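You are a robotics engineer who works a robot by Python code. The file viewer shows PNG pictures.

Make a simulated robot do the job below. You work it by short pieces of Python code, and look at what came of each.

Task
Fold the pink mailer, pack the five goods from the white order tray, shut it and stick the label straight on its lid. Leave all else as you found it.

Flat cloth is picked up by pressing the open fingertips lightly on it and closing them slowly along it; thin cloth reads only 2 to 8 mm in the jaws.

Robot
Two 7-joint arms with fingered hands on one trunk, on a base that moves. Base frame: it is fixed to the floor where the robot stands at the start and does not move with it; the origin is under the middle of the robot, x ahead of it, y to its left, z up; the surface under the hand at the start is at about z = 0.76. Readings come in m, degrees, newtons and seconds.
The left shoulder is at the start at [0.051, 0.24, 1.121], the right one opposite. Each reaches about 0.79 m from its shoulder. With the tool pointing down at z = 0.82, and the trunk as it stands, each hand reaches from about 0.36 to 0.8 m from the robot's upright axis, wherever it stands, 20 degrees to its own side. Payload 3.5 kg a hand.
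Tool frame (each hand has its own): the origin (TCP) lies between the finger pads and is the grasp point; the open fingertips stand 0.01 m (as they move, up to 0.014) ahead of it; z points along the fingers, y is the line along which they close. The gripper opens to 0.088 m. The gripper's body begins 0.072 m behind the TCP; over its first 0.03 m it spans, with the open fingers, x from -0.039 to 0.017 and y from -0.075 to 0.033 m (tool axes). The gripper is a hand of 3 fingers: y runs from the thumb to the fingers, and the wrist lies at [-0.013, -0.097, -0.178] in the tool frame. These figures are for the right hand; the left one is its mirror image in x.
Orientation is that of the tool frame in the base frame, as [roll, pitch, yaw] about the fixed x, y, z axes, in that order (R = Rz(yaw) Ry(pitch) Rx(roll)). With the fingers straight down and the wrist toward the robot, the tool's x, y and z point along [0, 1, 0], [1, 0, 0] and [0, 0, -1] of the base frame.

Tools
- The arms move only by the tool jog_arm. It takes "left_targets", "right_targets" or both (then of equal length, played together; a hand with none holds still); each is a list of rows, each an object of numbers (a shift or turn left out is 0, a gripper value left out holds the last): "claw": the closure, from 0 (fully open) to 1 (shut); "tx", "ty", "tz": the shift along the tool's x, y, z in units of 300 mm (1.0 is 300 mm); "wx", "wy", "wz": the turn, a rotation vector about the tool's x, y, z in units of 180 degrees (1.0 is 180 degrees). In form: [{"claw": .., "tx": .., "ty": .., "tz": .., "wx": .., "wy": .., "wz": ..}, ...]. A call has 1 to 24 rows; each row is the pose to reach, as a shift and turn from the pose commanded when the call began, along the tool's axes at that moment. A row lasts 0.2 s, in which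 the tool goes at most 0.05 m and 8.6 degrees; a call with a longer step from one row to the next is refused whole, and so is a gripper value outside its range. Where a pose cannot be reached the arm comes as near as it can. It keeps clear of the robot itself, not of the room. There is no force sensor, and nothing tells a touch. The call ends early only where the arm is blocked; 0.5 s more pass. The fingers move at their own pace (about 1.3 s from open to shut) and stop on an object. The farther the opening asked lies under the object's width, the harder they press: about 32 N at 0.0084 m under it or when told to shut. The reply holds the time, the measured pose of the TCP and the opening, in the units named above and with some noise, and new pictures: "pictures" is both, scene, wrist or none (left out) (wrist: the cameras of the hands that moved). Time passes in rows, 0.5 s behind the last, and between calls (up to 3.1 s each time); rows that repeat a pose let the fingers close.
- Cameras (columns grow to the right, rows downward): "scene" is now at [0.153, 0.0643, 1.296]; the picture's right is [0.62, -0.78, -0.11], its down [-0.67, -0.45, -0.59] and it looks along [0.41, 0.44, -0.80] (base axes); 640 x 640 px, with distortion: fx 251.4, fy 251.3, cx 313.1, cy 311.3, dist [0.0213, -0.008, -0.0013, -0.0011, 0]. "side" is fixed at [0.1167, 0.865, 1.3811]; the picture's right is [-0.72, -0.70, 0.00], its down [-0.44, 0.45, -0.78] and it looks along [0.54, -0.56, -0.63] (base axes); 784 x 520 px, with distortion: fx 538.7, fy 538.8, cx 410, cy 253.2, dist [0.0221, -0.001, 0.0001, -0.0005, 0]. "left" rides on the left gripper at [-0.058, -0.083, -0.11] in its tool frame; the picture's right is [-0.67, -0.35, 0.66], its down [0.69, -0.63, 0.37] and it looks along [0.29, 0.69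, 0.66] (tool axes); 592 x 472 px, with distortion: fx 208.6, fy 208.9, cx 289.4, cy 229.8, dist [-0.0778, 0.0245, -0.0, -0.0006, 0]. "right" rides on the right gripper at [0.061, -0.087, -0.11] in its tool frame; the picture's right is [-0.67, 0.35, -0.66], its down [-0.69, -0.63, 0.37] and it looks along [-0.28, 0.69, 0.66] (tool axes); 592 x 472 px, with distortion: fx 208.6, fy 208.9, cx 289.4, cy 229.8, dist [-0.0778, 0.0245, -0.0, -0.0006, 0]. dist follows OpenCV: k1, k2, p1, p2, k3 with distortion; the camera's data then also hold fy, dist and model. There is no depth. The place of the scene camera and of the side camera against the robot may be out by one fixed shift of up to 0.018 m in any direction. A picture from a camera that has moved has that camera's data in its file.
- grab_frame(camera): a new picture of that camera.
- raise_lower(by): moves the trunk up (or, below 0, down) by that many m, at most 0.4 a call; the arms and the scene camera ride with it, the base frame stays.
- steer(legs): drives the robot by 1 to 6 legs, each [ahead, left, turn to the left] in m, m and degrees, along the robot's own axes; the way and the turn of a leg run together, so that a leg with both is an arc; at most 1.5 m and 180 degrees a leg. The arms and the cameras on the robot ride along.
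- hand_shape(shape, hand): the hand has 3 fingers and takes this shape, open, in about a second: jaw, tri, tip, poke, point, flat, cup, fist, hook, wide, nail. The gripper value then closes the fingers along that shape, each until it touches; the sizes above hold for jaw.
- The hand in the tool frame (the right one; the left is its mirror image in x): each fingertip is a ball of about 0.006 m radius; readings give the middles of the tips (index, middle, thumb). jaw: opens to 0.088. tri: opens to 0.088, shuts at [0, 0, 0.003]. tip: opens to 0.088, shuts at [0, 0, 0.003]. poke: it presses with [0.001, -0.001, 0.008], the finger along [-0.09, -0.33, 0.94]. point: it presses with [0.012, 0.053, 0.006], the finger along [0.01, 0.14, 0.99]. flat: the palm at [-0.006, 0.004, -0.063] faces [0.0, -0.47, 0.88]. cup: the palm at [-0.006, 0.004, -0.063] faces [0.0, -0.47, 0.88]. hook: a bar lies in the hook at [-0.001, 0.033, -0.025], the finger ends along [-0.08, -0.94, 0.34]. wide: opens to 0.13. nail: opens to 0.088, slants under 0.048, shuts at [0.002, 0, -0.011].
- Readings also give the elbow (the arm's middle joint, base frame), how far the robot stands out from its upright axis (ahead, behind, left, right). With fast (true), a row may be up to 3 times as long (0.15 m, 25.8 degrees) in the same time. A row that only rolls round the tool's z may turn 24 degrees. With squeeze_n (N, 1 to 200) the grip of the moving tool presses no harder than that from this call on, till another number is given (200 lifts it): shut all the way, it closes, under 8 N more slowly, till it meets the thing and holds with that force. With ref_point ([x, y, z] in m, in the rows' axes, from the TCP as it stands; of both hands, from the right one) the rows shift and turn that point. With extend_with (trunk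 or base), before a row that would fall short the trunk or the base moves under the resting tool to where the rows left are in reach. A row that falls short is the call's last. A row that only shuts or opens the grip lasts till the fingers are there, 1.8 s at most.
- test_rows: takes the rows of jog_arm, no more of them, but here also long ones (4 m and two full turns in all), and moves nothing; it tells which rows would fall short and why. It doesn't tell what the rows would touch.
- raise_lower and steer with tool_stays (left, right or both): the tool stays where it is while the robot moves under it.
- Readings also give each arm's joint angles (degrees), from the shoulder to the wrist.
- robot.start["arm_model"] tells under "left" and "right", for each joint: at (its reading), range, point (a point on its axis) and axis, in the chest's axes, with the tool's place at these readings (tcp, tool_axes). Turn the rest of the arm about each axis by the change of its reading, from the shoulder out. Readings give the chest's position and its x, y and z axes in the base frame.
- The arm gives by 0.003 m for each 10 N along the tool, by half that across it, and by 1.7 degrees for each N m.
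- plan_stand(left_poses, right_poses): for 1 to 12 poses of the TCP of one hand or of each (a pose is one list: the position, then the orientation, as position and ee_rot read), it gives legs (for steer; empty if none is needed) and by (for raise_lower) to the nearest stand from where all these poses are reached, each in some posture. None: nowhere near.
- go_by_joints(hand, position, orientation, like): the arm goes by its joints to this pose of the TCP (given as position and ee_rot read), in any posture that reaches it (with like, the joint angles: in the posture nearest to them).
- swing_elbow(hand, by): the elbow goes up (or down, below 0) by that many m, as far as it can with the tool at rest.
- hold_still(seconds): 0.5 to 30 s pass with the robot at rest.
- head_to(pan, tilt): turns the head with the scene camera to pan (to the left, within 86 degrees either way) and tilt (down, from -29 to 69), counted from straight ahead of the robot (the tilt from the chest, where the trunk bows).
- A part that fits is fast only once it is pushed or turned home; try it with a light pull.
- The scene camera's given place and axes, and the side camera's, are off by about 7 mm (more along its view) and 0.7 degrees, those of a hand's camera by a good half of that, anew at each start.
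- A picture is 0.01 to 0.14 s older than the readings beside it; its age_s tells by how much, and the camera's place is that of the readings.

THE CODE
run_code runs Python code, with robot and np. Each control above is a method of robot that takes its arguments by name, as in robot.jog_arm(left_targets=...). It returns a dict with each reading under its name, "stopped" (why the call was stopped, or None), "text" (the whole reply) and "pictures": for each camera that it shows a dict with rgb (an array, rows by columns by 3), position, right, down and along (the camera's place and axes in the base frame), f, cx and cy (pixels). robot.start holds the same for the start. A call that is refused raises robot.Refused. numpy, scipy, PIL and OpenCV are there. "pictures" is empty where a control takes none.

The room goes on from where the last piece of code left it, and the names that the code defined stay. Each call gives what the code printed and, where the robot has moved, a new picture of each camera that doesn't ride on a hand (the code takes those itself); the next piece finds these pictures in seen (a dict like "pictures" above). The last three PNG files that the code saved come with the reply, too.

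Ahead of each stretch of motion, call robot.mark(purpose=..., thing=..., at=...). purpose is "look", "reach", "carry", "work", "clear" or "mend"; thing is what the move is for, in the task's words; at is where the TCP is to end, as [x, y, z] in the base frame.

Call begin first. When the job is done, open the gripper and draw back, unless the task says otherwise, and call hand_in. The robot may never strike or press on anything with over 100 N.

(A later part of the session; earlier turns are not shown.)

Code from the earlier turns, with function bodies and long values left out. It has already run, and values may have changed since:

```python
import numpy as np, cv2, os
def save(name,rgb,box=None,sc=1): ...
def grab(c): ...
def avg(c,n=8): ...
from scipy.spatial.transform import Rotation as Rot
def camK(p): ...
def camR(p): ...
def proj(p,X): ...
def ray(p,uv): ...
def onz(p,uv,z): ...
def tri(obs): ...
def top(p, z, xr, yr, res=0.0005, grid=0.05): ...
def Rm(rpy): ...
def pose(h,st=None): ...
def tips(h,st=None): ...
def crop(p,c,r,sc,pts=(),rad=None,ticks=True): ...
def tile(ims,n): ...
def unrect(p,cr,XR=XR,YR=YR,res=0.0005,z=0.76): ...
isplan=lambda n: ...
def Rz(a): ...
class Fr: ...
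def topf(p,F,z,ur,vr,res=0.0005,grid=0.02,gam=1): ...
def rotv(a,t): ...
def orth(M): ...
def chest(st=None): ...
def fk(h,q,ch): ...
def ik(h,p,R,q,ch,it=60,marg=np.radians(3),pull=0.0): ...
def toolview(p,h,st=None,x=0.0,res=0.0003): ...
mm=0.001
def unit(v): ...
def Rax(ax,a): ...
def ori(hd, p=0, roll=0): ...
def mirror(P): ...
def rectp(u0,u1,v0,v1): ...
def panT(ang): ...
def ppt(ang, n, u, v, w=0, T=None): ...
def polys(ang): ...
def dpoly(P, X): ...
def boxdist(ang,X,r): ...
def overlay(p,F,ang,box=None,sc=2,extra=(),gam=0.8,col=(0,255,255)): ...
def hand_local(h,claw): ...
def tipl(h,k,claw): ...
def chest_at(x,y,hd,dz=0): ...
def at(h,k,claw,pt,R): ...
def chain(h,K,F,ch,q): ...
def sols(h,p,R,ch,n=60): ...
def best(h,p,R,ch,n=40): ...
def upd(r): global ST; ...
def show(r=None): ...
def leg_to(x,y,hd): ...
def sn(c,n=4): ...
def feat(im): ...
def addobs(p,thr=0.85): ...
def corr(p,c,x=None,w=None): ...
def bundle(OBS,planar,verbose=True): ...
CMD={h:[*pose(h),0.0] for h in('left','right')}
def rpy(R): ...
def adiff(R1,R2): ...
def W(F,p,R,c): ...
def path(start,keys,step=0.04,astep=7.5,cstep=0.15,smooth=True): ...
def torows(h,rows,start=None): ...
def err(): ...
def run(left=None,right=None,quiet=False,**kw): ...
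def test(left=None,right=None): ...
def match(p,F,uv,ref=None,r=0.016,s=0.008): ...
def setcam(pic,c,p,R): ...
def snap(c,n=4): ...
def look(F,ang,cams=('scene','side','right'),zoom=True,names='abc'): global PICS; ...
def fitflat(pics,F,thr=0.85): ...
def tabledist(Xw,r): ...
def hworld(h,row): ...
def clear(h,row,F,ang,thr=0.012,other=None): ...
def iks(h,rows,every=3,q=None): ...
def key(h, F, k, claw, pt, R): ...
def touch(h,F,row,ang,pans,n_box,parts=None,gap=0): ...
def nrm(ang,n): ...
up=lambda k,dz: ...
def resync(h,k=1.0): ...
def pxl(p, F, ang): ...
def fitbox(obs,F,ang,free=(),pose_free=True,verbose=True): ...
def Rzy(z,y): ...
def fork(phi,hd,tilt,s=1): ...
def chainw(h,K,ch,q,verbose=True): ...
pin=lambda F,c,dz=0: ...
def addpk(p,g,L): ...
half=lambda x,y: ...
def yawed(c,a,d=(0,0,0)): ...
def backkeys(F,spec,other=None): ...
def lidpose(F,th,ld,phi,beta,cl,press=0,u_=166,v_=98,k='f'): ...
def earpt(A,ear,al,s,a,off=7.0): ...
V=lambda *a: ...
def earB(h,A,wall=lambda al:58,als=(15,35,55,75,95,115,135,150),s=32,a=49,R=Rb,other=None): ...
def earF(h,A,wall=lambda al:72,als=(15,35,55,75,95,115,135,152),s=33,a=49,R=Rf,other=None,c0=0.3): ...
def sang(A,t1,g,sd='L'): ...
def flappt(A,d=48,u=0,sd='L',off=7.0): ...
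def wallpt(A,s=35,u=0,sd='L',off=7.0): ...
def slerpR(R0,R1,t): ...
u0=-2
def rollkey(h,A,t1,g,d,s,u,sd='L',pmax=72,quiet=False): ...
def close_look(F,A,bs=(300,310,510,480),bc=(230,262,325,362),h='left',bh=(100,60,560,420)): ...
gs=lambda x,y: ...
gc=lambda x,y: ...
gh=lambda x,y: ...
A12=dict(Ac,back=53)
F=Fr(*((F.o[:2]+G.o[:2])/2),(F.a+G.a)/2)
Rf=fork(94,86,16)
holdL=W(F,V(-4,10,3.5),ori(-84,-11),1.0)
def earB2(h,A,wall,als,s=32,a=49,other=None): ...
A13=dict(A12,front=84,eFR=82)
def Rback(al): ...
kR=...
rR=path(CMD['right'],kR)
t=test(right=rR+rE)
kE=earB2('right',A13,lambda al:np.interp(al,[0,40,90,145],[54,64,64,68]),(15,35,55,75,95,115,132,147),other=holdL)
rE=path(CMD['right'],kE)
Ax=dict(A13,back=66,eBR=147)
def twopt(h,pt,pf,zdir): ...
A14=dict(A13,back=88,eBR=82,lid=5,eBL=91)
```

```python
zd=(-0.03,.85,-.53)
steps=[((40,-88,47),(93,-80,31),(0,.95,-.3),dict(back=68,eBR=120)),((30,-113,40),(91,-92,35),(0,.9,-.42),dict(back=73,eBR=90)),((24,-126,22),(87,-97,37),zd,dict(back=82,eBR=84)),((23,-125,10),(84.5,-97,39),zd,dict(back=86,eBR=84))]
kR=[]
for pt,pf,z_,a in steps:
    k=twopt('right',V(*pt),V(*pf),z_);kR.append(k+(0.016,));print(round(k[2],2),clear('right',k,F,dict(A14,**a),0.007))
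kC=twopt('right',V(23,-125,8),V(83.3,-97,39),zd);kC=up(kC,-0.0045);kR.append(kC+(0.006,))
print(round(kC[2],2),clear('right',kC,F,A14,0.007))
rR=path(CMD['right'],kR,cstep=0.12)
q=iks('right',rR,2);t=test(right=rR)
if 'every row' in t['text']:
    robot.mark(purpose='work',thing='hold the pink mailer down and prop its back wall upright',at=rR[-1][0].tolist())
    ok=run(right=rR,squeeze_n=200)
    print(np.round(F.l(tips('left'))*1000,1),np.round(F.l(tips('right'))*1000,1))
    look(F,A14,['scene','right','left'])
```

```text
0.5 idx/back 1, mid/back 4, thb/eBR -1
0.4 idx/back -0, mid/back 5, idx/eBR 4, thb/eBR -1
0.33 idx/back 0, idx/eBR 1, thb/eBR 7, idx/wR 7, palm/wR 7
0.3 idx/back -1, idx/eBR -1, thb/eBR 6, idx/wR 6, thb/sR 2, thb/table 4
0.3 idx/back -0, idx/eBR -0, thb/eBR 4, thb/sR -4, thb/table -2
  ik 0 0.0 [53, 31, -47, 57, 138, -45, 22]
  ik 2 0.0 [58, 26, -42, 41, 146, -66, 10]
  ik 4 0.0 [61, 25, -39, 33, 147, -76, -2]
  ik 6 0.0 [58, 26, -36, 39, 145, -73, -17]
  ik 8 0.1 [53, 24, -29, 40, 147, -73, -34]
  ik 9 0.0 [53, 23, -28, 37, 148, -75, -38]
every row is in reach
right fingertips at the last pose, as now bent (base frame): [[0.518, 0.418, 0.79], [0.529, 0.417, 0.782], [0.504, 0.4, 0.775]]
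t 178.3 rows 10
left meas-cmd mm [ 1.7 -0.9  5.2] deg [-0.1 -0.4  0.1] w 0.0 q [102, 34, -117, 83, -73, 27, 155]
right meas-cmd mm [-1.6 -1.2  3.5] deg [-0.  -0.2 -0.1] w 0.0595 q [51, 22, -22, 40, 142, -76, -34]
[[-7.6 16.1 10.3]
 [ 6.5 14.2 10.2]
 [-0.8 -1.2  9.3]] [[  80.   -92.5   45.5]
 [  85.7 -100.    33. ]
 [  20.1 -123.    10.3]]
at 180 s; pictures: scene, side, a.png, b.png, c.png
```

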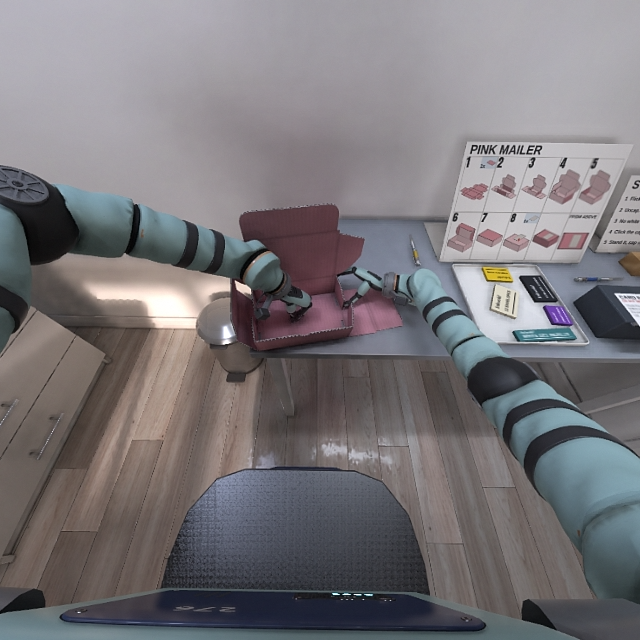

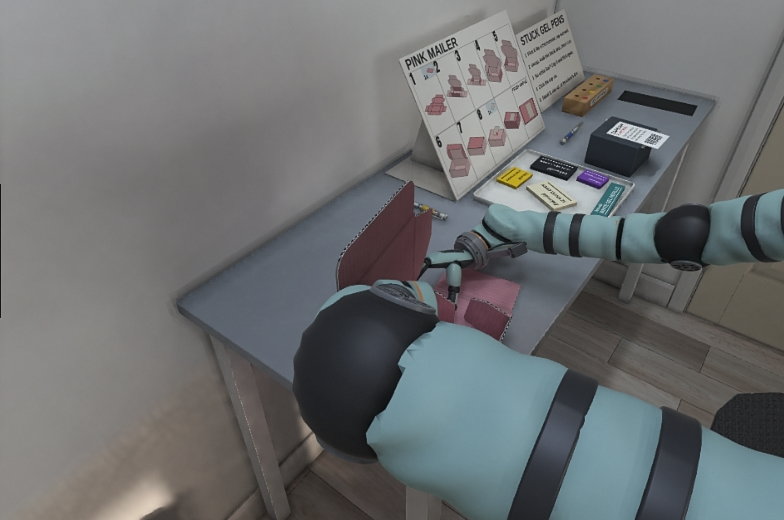

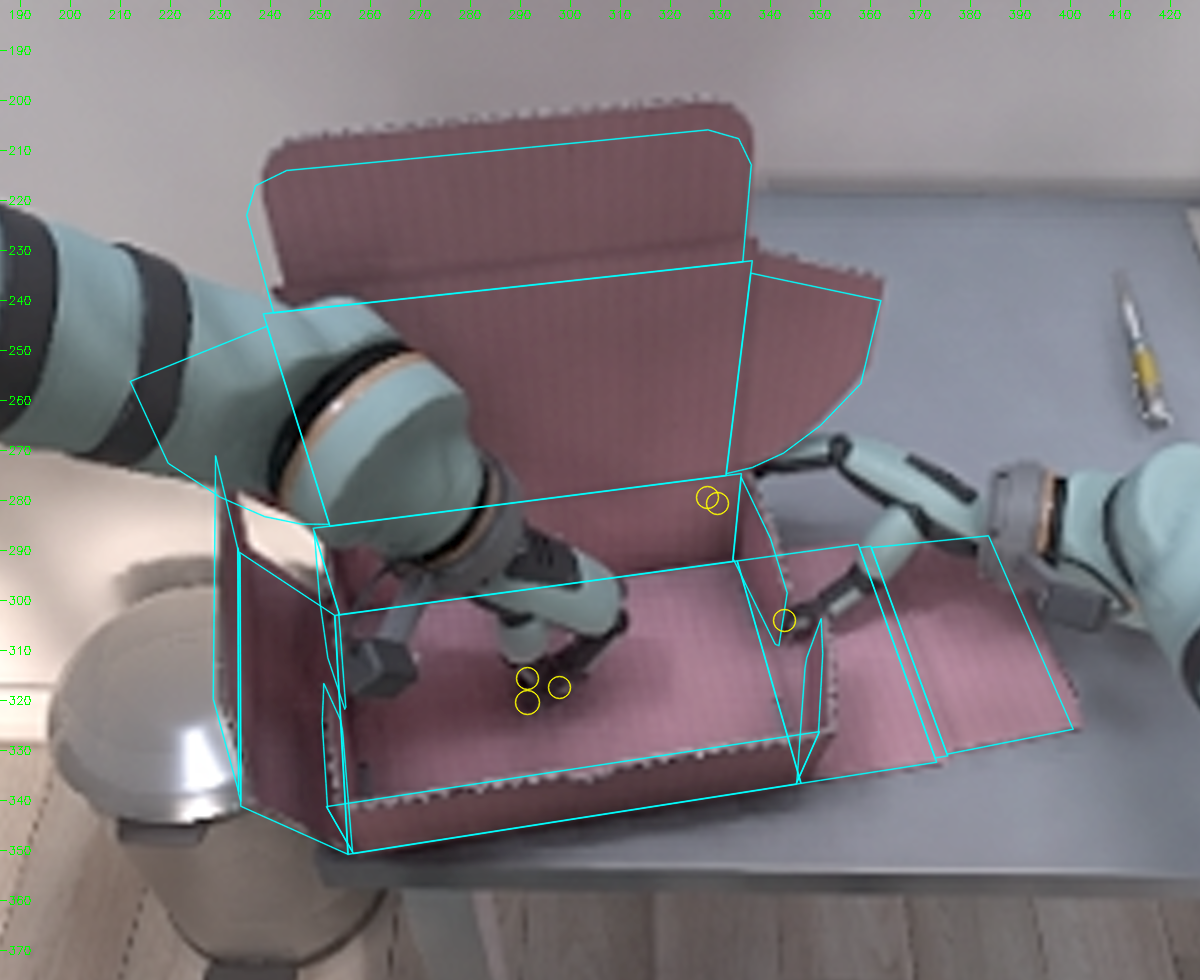

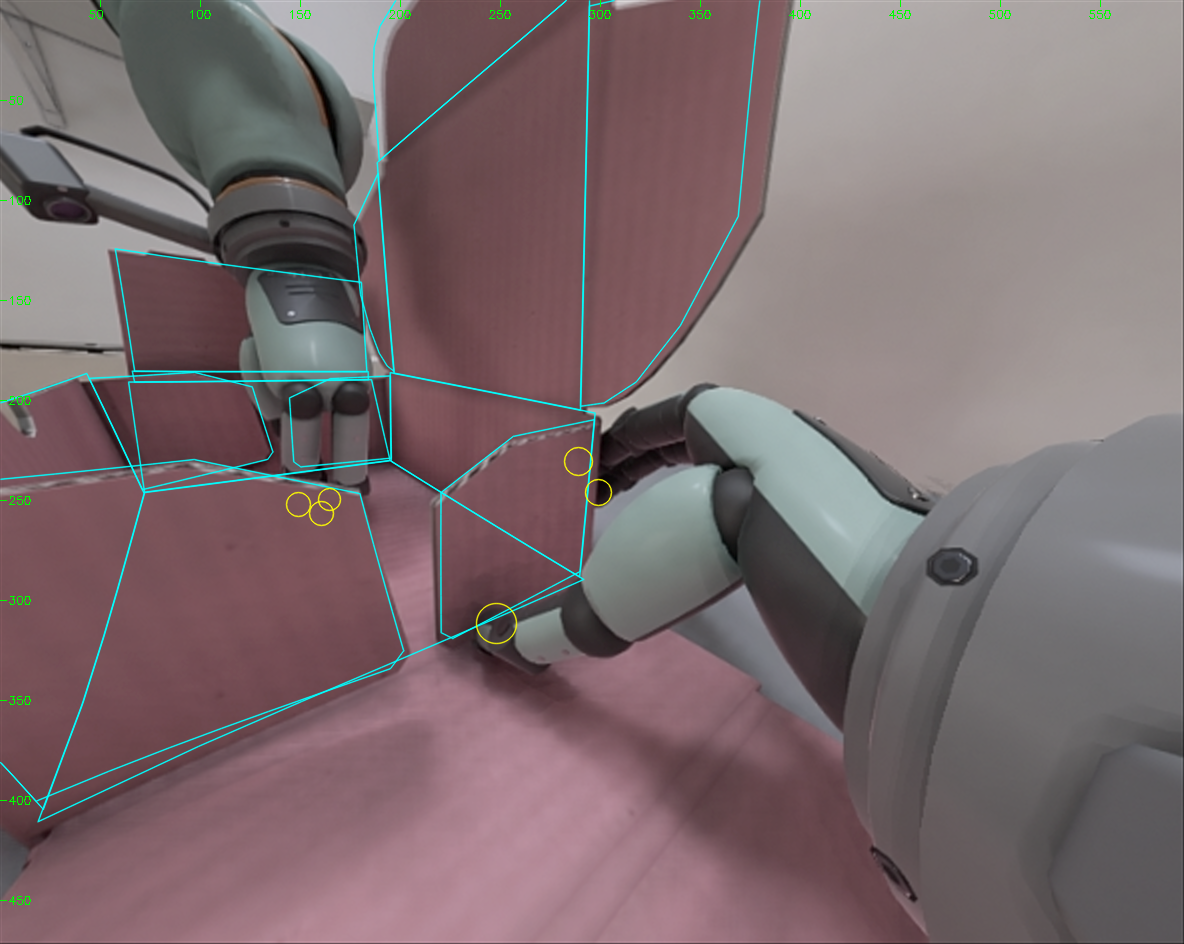

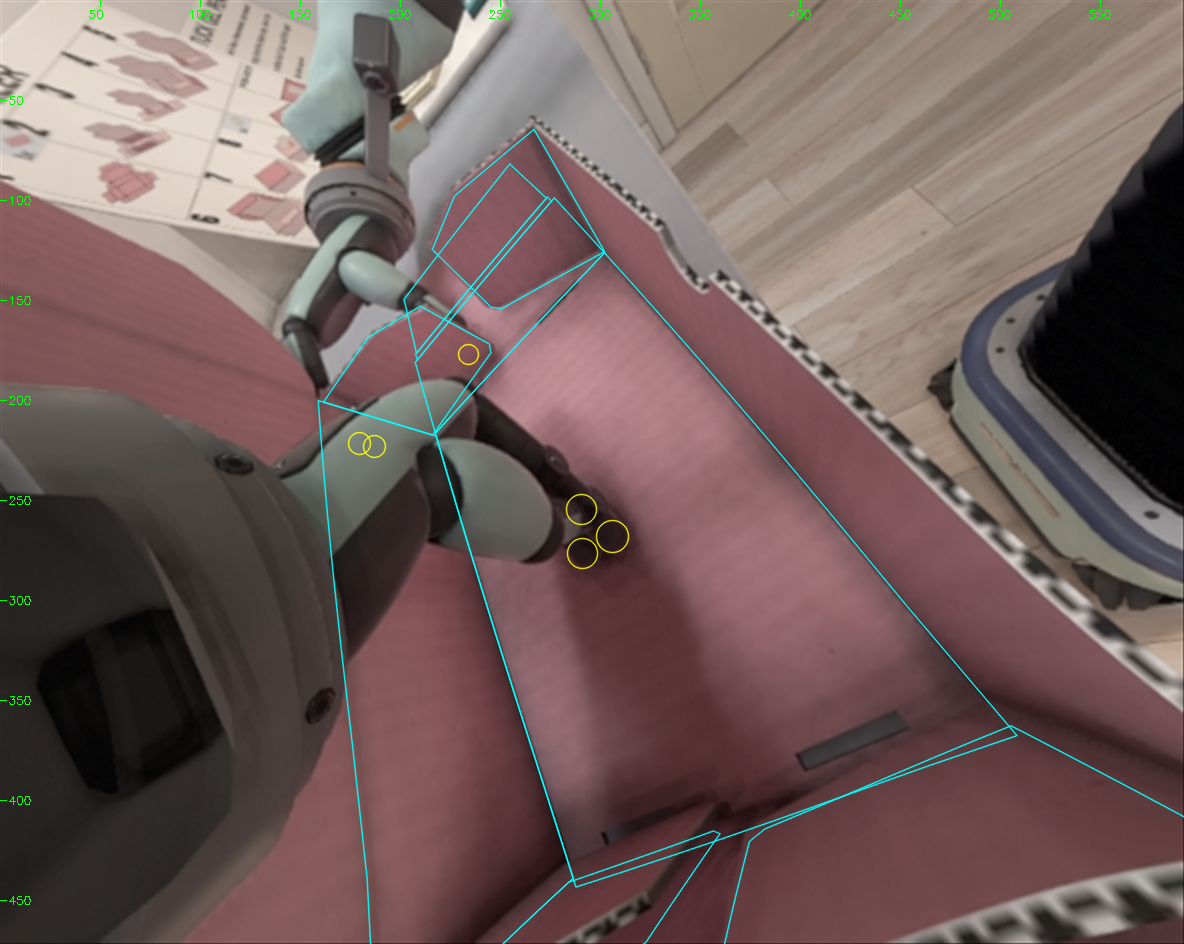

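```python
gs_=pxl(PICS['scene'],F,A14);hf=lambda x,y:np.array([x,y])/2
save('a.png',overlay(PICS['left'],F,None,(240,340,592,472),3.4,[]))
save('b.png',overlay(PICS['scene'],F,None,(222,262,410,360),6.4,[]))
save('c.png',overlay(PICS['right'],F,None,(0,100,330,440),3.4,[]))
```

```text
at 180 s; pictures: a.png, b.png, c.png
```

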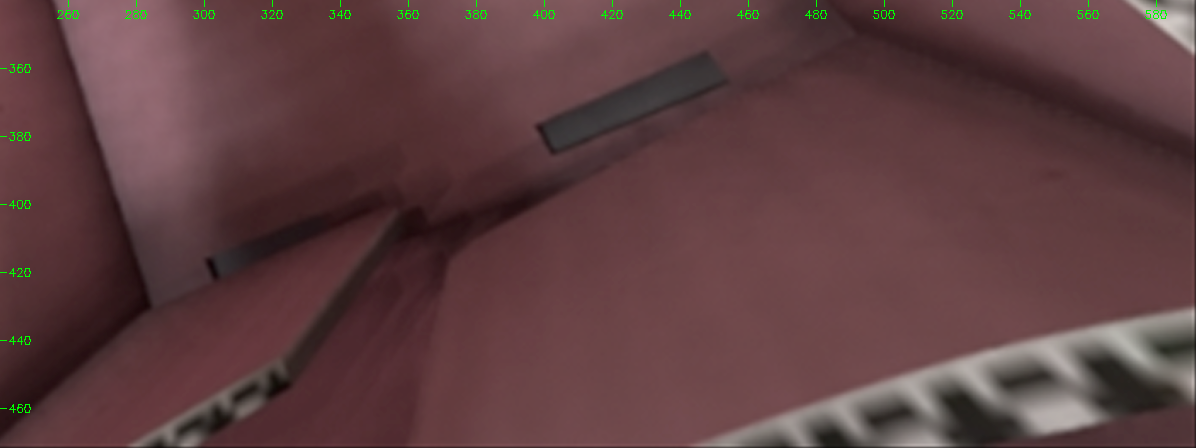

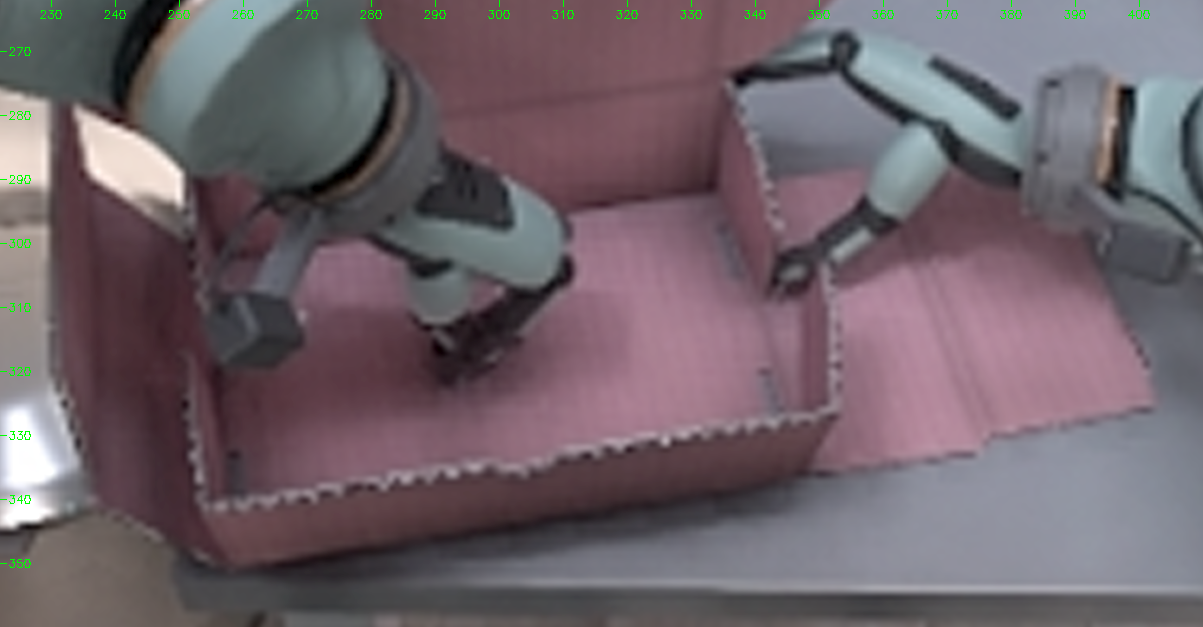

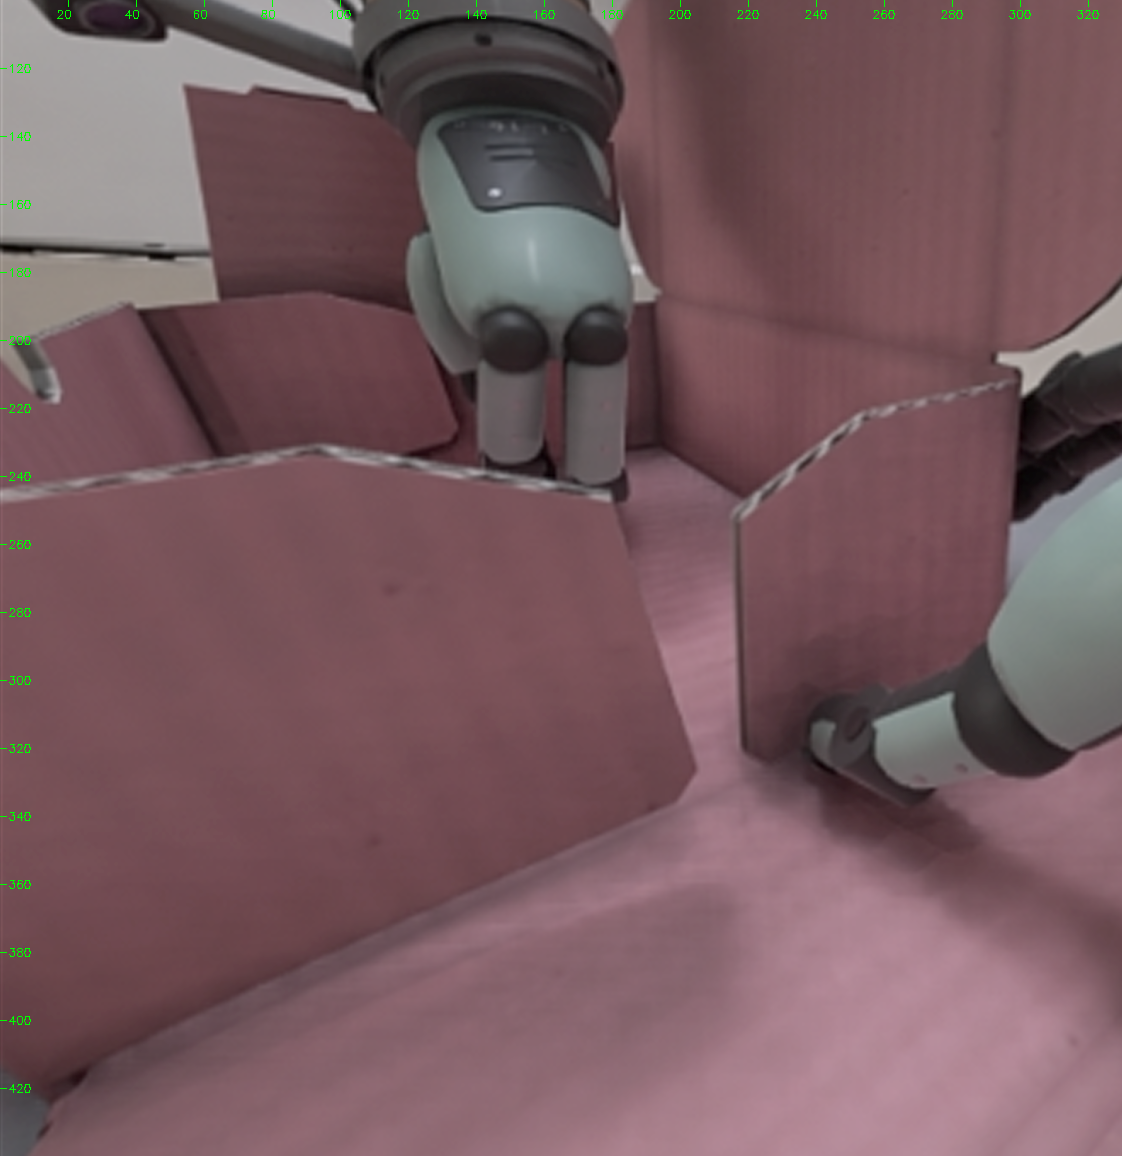

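```python
gl=lambda x,y:np.array([240+x/3.4,340+y/3.4]);gc=lambda x,y:np.array([222+x/6.4,262+y/6.4]);gr=lambda x,y:np.array([x/3.4,100+y/3.4])
obs=addpk(PICS['left'],gl,[((546,139),'floor',(-23,104,1)),((717,67),'floor',(-52,104,1)),((211,271),'floor',(52,104,1)),((287,376),'eBL',(120,173)),((402,212),'eBL',(77,173)),((448,260),'eFL',(-77,173))])
obs+=addpk(PICS['scene'],gc,[((205,507),'front',(-138.5,107)),((835,410),'front',(-138.5,-107)),((1155,407),'iR',(-64,-252)),((228,570),'floor',(-70.5,109.5)),((728,85),'back',(138.5,-107)),((55,395),'iL',(-64,252)),((97,505),'sL',(-70.5,178.5))])
obs+=addpk(PICS['right'],gr,[((185,86),'iL',(-64,252)),((133,304),'front',(-138.5,107)),((1018,368),'back',(138.5,-107)),((738,515),'eBR',(120,-173)),((612,497),'eFR',(-120,-173)),((322,450),'eFR',(-133,-148)),((315,292),'eFL',(-133,148)),((655,290),'back',(138.5,99))])
G,Ac=fitbox(obs,F,dict(A14,eBL=96),['front','back','eBL','eFL','eBR','eFR','sL','tL'])
print(np.round(F.l(G.o)*1000,1))
F=G;B11=G;A15=dict(Ac,lid=2)
def sang(A,t1,g,sd='L'):
    rel=g-t1;t2=min(rel,80)*0.92+max(0,rel-80)*0.164
    return dict(A,**{'s'+sd:t1,'t'+sd:t2,'i'+sd:rel-t2})
def rampkey(h,A,t1,g,p,u,sd='L',c=0.95,back=13,lift=0):
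    sg=1 if sd=='L' else -1;a=sang(A,t1,g,sd);e=ppt(a,'i'+sd,u,252*sg,-0.9);R=ori(-90*sg,p)
    loc=V(0,-22.5-(back-13)*0.5-(1-c)*30,-back);n=R@np.array([0,0.89,-0.45])
    k=W(F,e-R@loc,R,c);k=touch(h,F,k,a,['i'+sd],n,parts=['thb'])
    return (k[0]+F.R@n*lift*mm,k[1],k[2]),a
RK=[(60,96,60),(60,112,61),(60,128,60),(62,143,57),(67,157,51),(73,170,45)]
kk=[]
for x in RK:
    k,a=rampkey('left',A15,*x,u0);kk.append(k)
    print(x,np.round(ppt(a,'iL',u0,252)*1000),np.round(F.l(k[0])*1000),clear('left',k,F,a,0.012,other=CMD['right']))
k0,a0=rampkey('left',A15,A15['sL'],A15['sL']+A15['tL'],60,u0,lift=12)
c0=CMD['left']
kL=[(c0[0]+[0,0,0.035],c0[1],0.8,0.03),W(F,V(-8,35,110),ori(-86,0),0.8),W(F,V(-6,80,168),ori(-88,28),0.95),up(k0,0.008),k0]
rL=path(c0,kL)
for i,r in enumerate(rL): print('L',i,np.round(F.l(r[0])*1000),round(r[2],2),clear('left',r,F,A15,0.012))
r2=path(rL[-1],kk,step=0.014)
q=iks('left',rL+r2,3)
```

```text
pose [  95.5 -116. ] 10.99 {'front': 79.9, 'back': 90.1, 'eBL': 91.2, 'eFL': 87.9, 'eBR': 85.6, 'eFR': 74.4, 'sL': 58.2, 'tL': 38.3} res [0.3, 0.7, 0.7, 0.8, 2.0, 1.6, 0.6, 0.4, 0.4, 0.3, 0.3, 3.6, 1.5, 1.4, 2.4, 1.0, 0.2, 1.0, 1.8, 2.0, 3.0]
[-0.3 -4.5  0. ]
(60, 96, 60) [ -2. 137. 134.] [ -2. 114. 149.] thb/iL -0
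(60, 112, 61) [ -2. 117. 129.] [ -2.  95. 144.] thb/iL -0
(60, 128, 60) [ -2.  99. 119.] [ -2.  77. 134.] thb/iL -0
(62, 143, 57) [ -2.  84. 107.] [ -2.  60. 120.] thb/iL -0
(67, 157, 51) [-2. 70. 95.] [ -2.  45. 106.] thb/iL -0
(73, 170, 45) [-2. 58. 82.] [-2. 32. 90.] thb/iL -0
L 0 [-4. 15. 27.] 0.82 wrist/lid 9, wrist/tuck 7
L 1 [-5. 18. 60.] 0.8 wrist/tuck 7
L 2 [ -7.  31. 100.] 0.8 
L 3 [ -8.  42. 124.] 0.81 
L 4 [ -8.  54. 144.] 0.86 
L 5 [ -7.  66. 160.] 0.91 
L 6 [ -6.  77. 168.] 0.95 
L 7 [ -5.  87. 168.] 0.95 
L 8 [ -4.  97. 168.] 0.95 
L 9 [ -3. 107. 168.] 0.95 
L 10 [ -2. 113. 168.] 0.95 
L 11 [ -2. 115. 159.] 0.95 thb/iL 12
  ik 0 0.0 [103, 35, -116, 85, -72, 29, 154]
  ik 3 0.0 [102, 57, -104, 101, -66, 26, 142]
  ik 6 0.1 [75, 70, -75, 106, -46, 30, 108]
  ik 9 0.1 [47, 65, -48, 99, -29, 44, 73]
  ik 12 0.0 [38, 57, -41, 90, -26, 58, 56]
  ik 15 0.0 [40, 51, -43, 88, -27, 54, 56]
  ik 18 0.0 [45, 50, -50, 88, -30, 46, 62]
  ik 20 0.0 [51, 50, -57, 88, -33, 39, 70]
at 180 s; pictures: none, as the robot has not moved
```

```python
t=test(left=rL+r2)
if 'every row' in t['text']:
    robot.mark(purpose='reach',thing='left inner flap of the pink mailer',at=rL[-1][0].tolist())
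    ok=run(left=rL)
    print(np.round(F.l(tips('left'))*1000,1),np.round(F.l(tips('right'))*1000,1))
    look(F,A15,['scene','side','right'])
```

```text
every row is in reach
left fingertips at the last pose, as now bent (base frame): [[0.413, 0.527, 0.847], [0.425, 0.531, 0.849], [0.421, 0.52, 0.861]]
t 185.9 rows 12
left meas-cmd mm [0.3 0.  0.1] deg [ 0.1 -0.2  0. ] w 0.0015 q [38, 58, -40, 93, -25, 55, 58]
right meas-cmd mm [-0.1 -0.6  2.3] deg [-0.  -0.3 -0.4] w 0.0473 q [51, 22, -22, 41, 142, -75, -35]
[[ -6.7 117.4 157.3]
 [  7.1 119.2 158. ]
 [ -0.6 113.9 166.1]] [[  74.8  -91.4   38.9]
 [  81.4  -98.9   28.1]
 [  27.8 -116.5   11.3]]
at 186 s; pictures: scene, side, a.png, b.png, c.png
```

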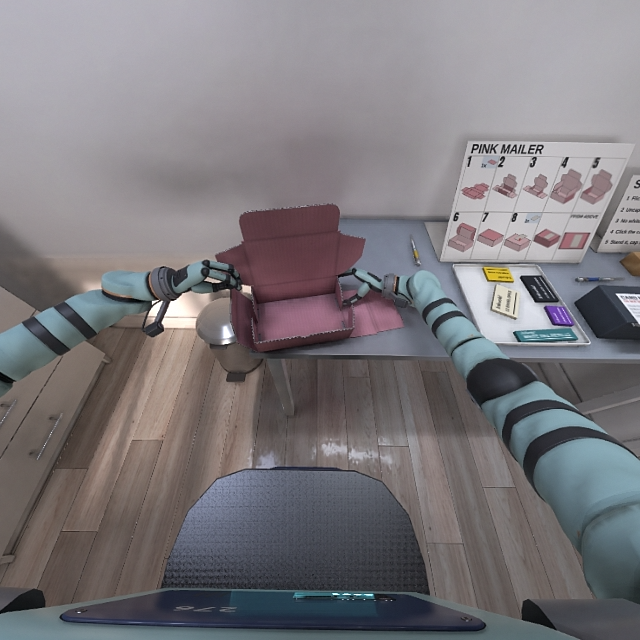

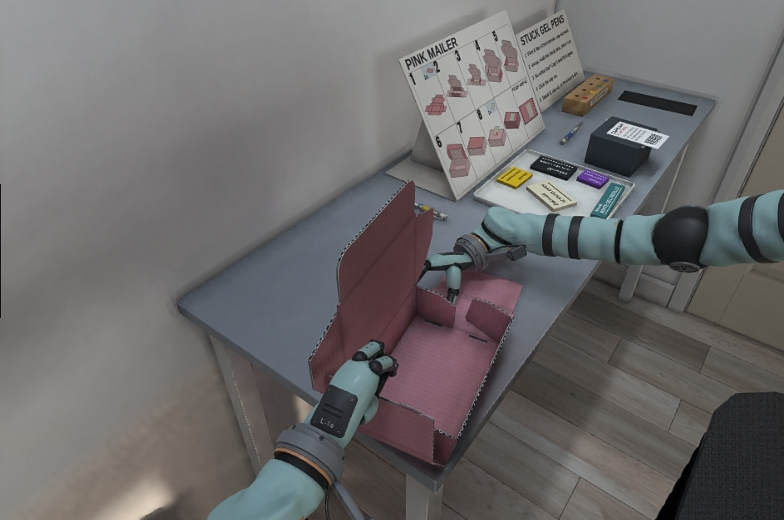

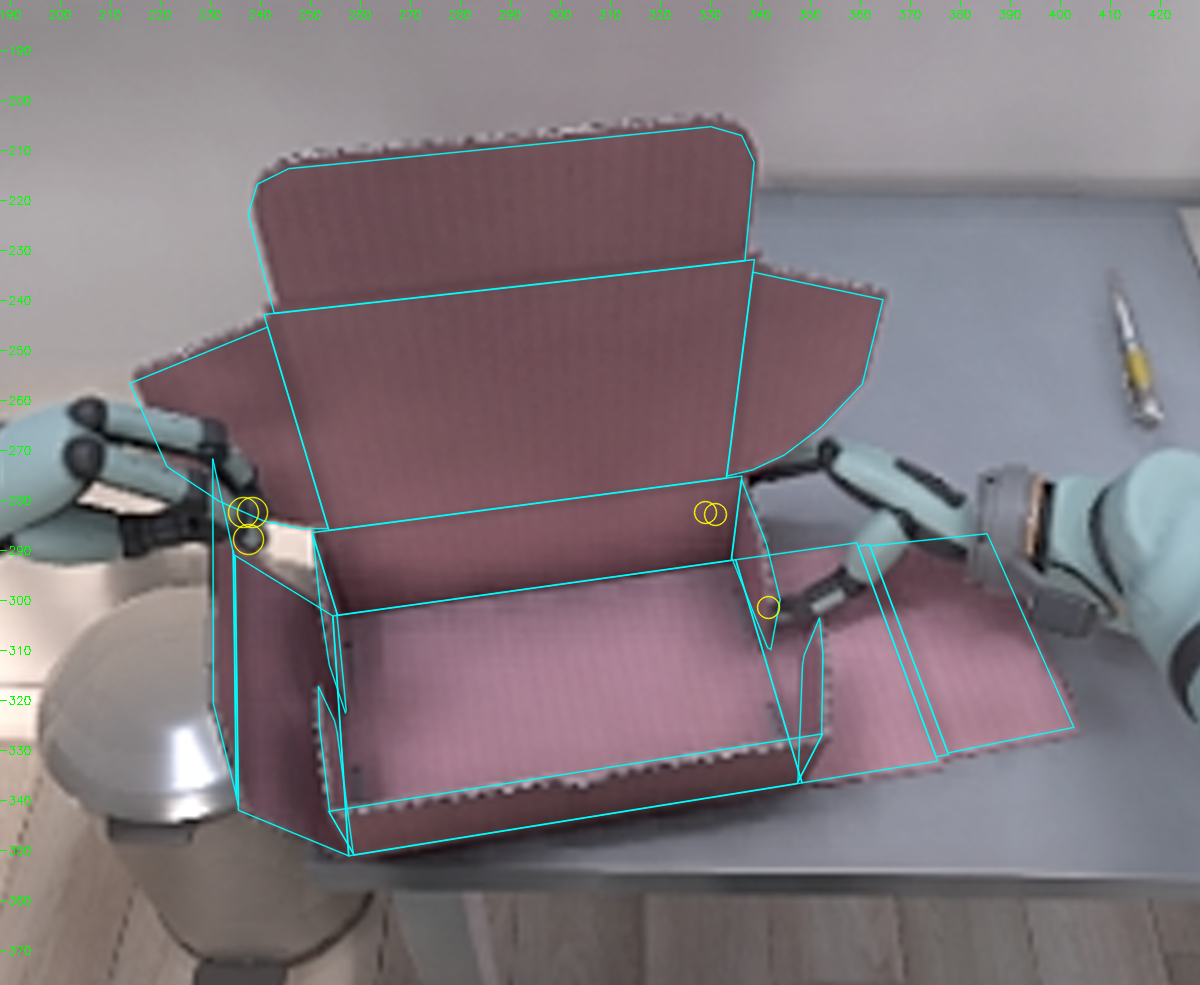

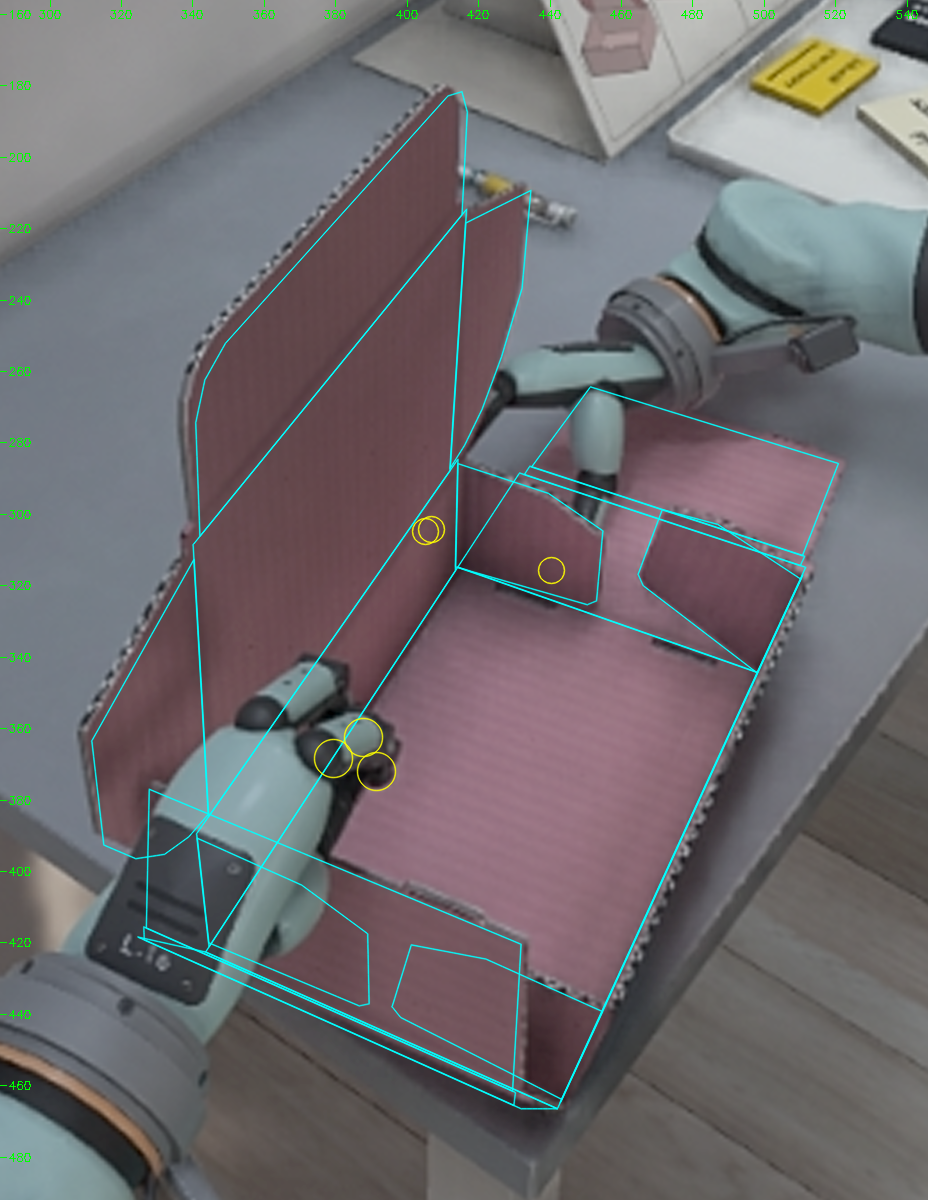

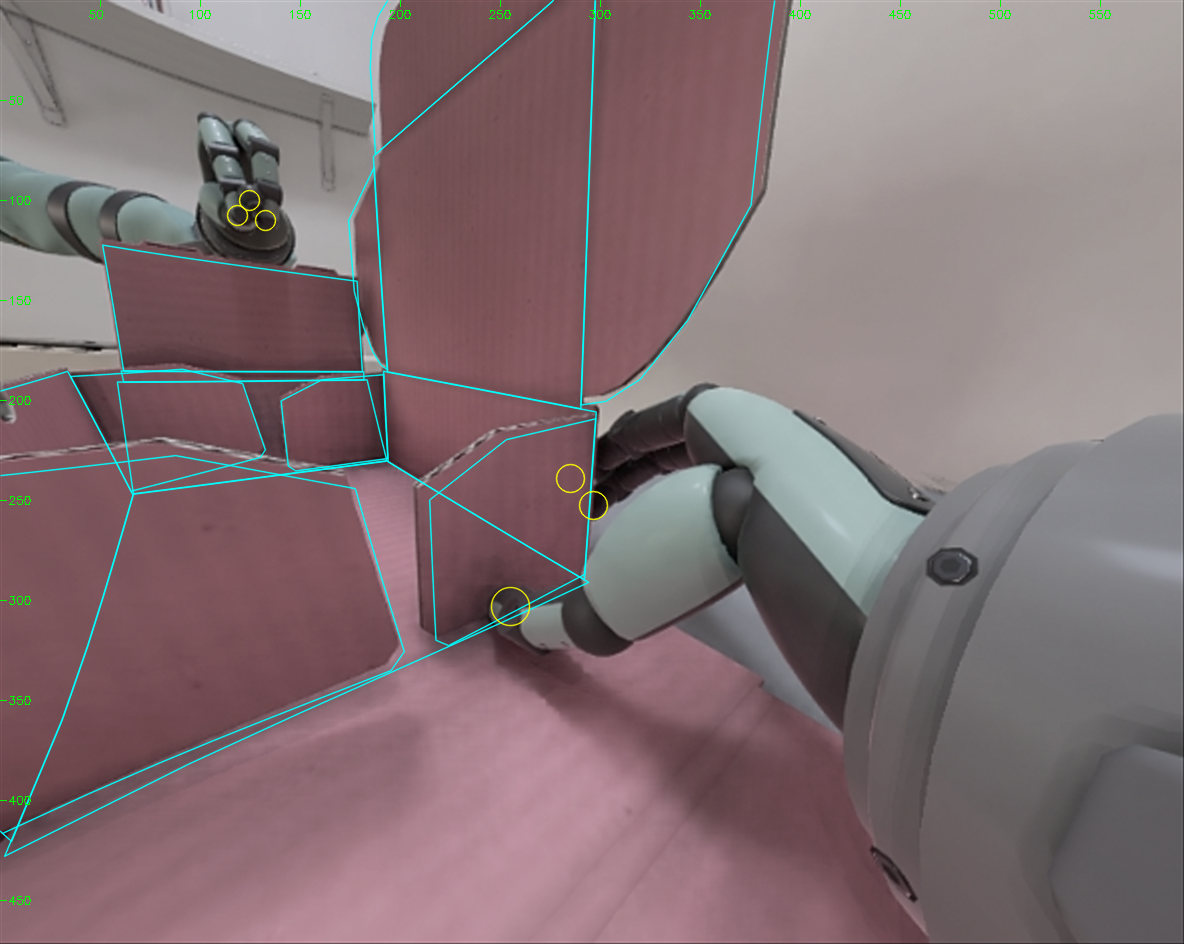

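```python
RK=[(58.5,97,67),(59,112,68),(60,128,67),(62,143,64),(67,157,58),(72,168,52)]
kk=[]
k0,a0=rampkey('left',A15,58.2,96.5,65,u0,c=0.8,lift=7,back=14)
for x in RK:
    k,a=rampkey('left',A15,*x,u0,c=0.8,back=14);kk.append(k)
    print(x,np.round(ppt(a,'iL',u0,252)*1000),np.round(F.l(k[0])*1000),clear('left',k,F,a,0.012,other=CMD['right']))
r1=path(CMD['left'],[k0,kk[0]],step=0.008,cstep=0.1)
r2=path(r1[-1],kk[1:],step=0.013)
for r in r1: print(np.round(F.l(r[0])*1000),r[2])
robot.mark(purpose='work',thing='pull the left inner flap of the pink mailer over the ears',at=r2[-1][0].tolist())
ok=run(left=r1+r2)
print(np.round(F.l(tips('left'))*1000,1),np.round(F.l(tips('right'))*1000,1))
close_look(F,sang(A15,72,168),h='right',bh=(0,60,330,340))
```

```text
(58.5, 97, 67) [ -2. 137. 133.] [ -2. 114. 154.] thb/iL -0
(59, 112, 68) [ -2. 118. 128.] [ -2.  95. 150.] thb/iL -0
(60, 128, 67) [ -2.  99. 119.] [ -2.  76. 140.] thb/iL -0
(62, 143, 64) [ -2.  84. 107.] [ -2.  59. 127.] thb/iL -0
(67, 157, 58) [-2. 70. 95.] [ -2.  43. 111.] thb/iL -0
(72, 168, 52) [-2. 60. 84.] [-2. 31. 98.] thb/iL -0
[ -2. 114. 160.] 0.8437089442537169
[ -2. 114. 160.] 0.8
[ -2. 114. 154.] 0.8
t 188.6 rows 11
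left meas-cmd mm [1.3 1.6 0.7] deg [0.4 0.  0.1] w 0.007 q [47, 48, -52, 88, -30, 43, 63]
right meas-cmd mm [-0.1 -0.7  2.2] deg [-0.  -0.3 -0.4] w 0.0473 q [51, 22, -22, 41, 142, -75, -35]
[[ -5.1  36.9  98. ]
 [  8.5  38.1 100.3]
 [  0.5  31.5 106.2]] [[  74.8  -91.5   38.8]
 [  81.4  -98.9   28. ]
 [  27.8 -116.6   11.2]]
side (300, 310, 510, 480) 5.5
scene (230, 262, 325, 362) 12.0
right (0, 60, 330, 340) 3.5
at 190 s; pictures: scene, side, a.png, b.png, c.png
```

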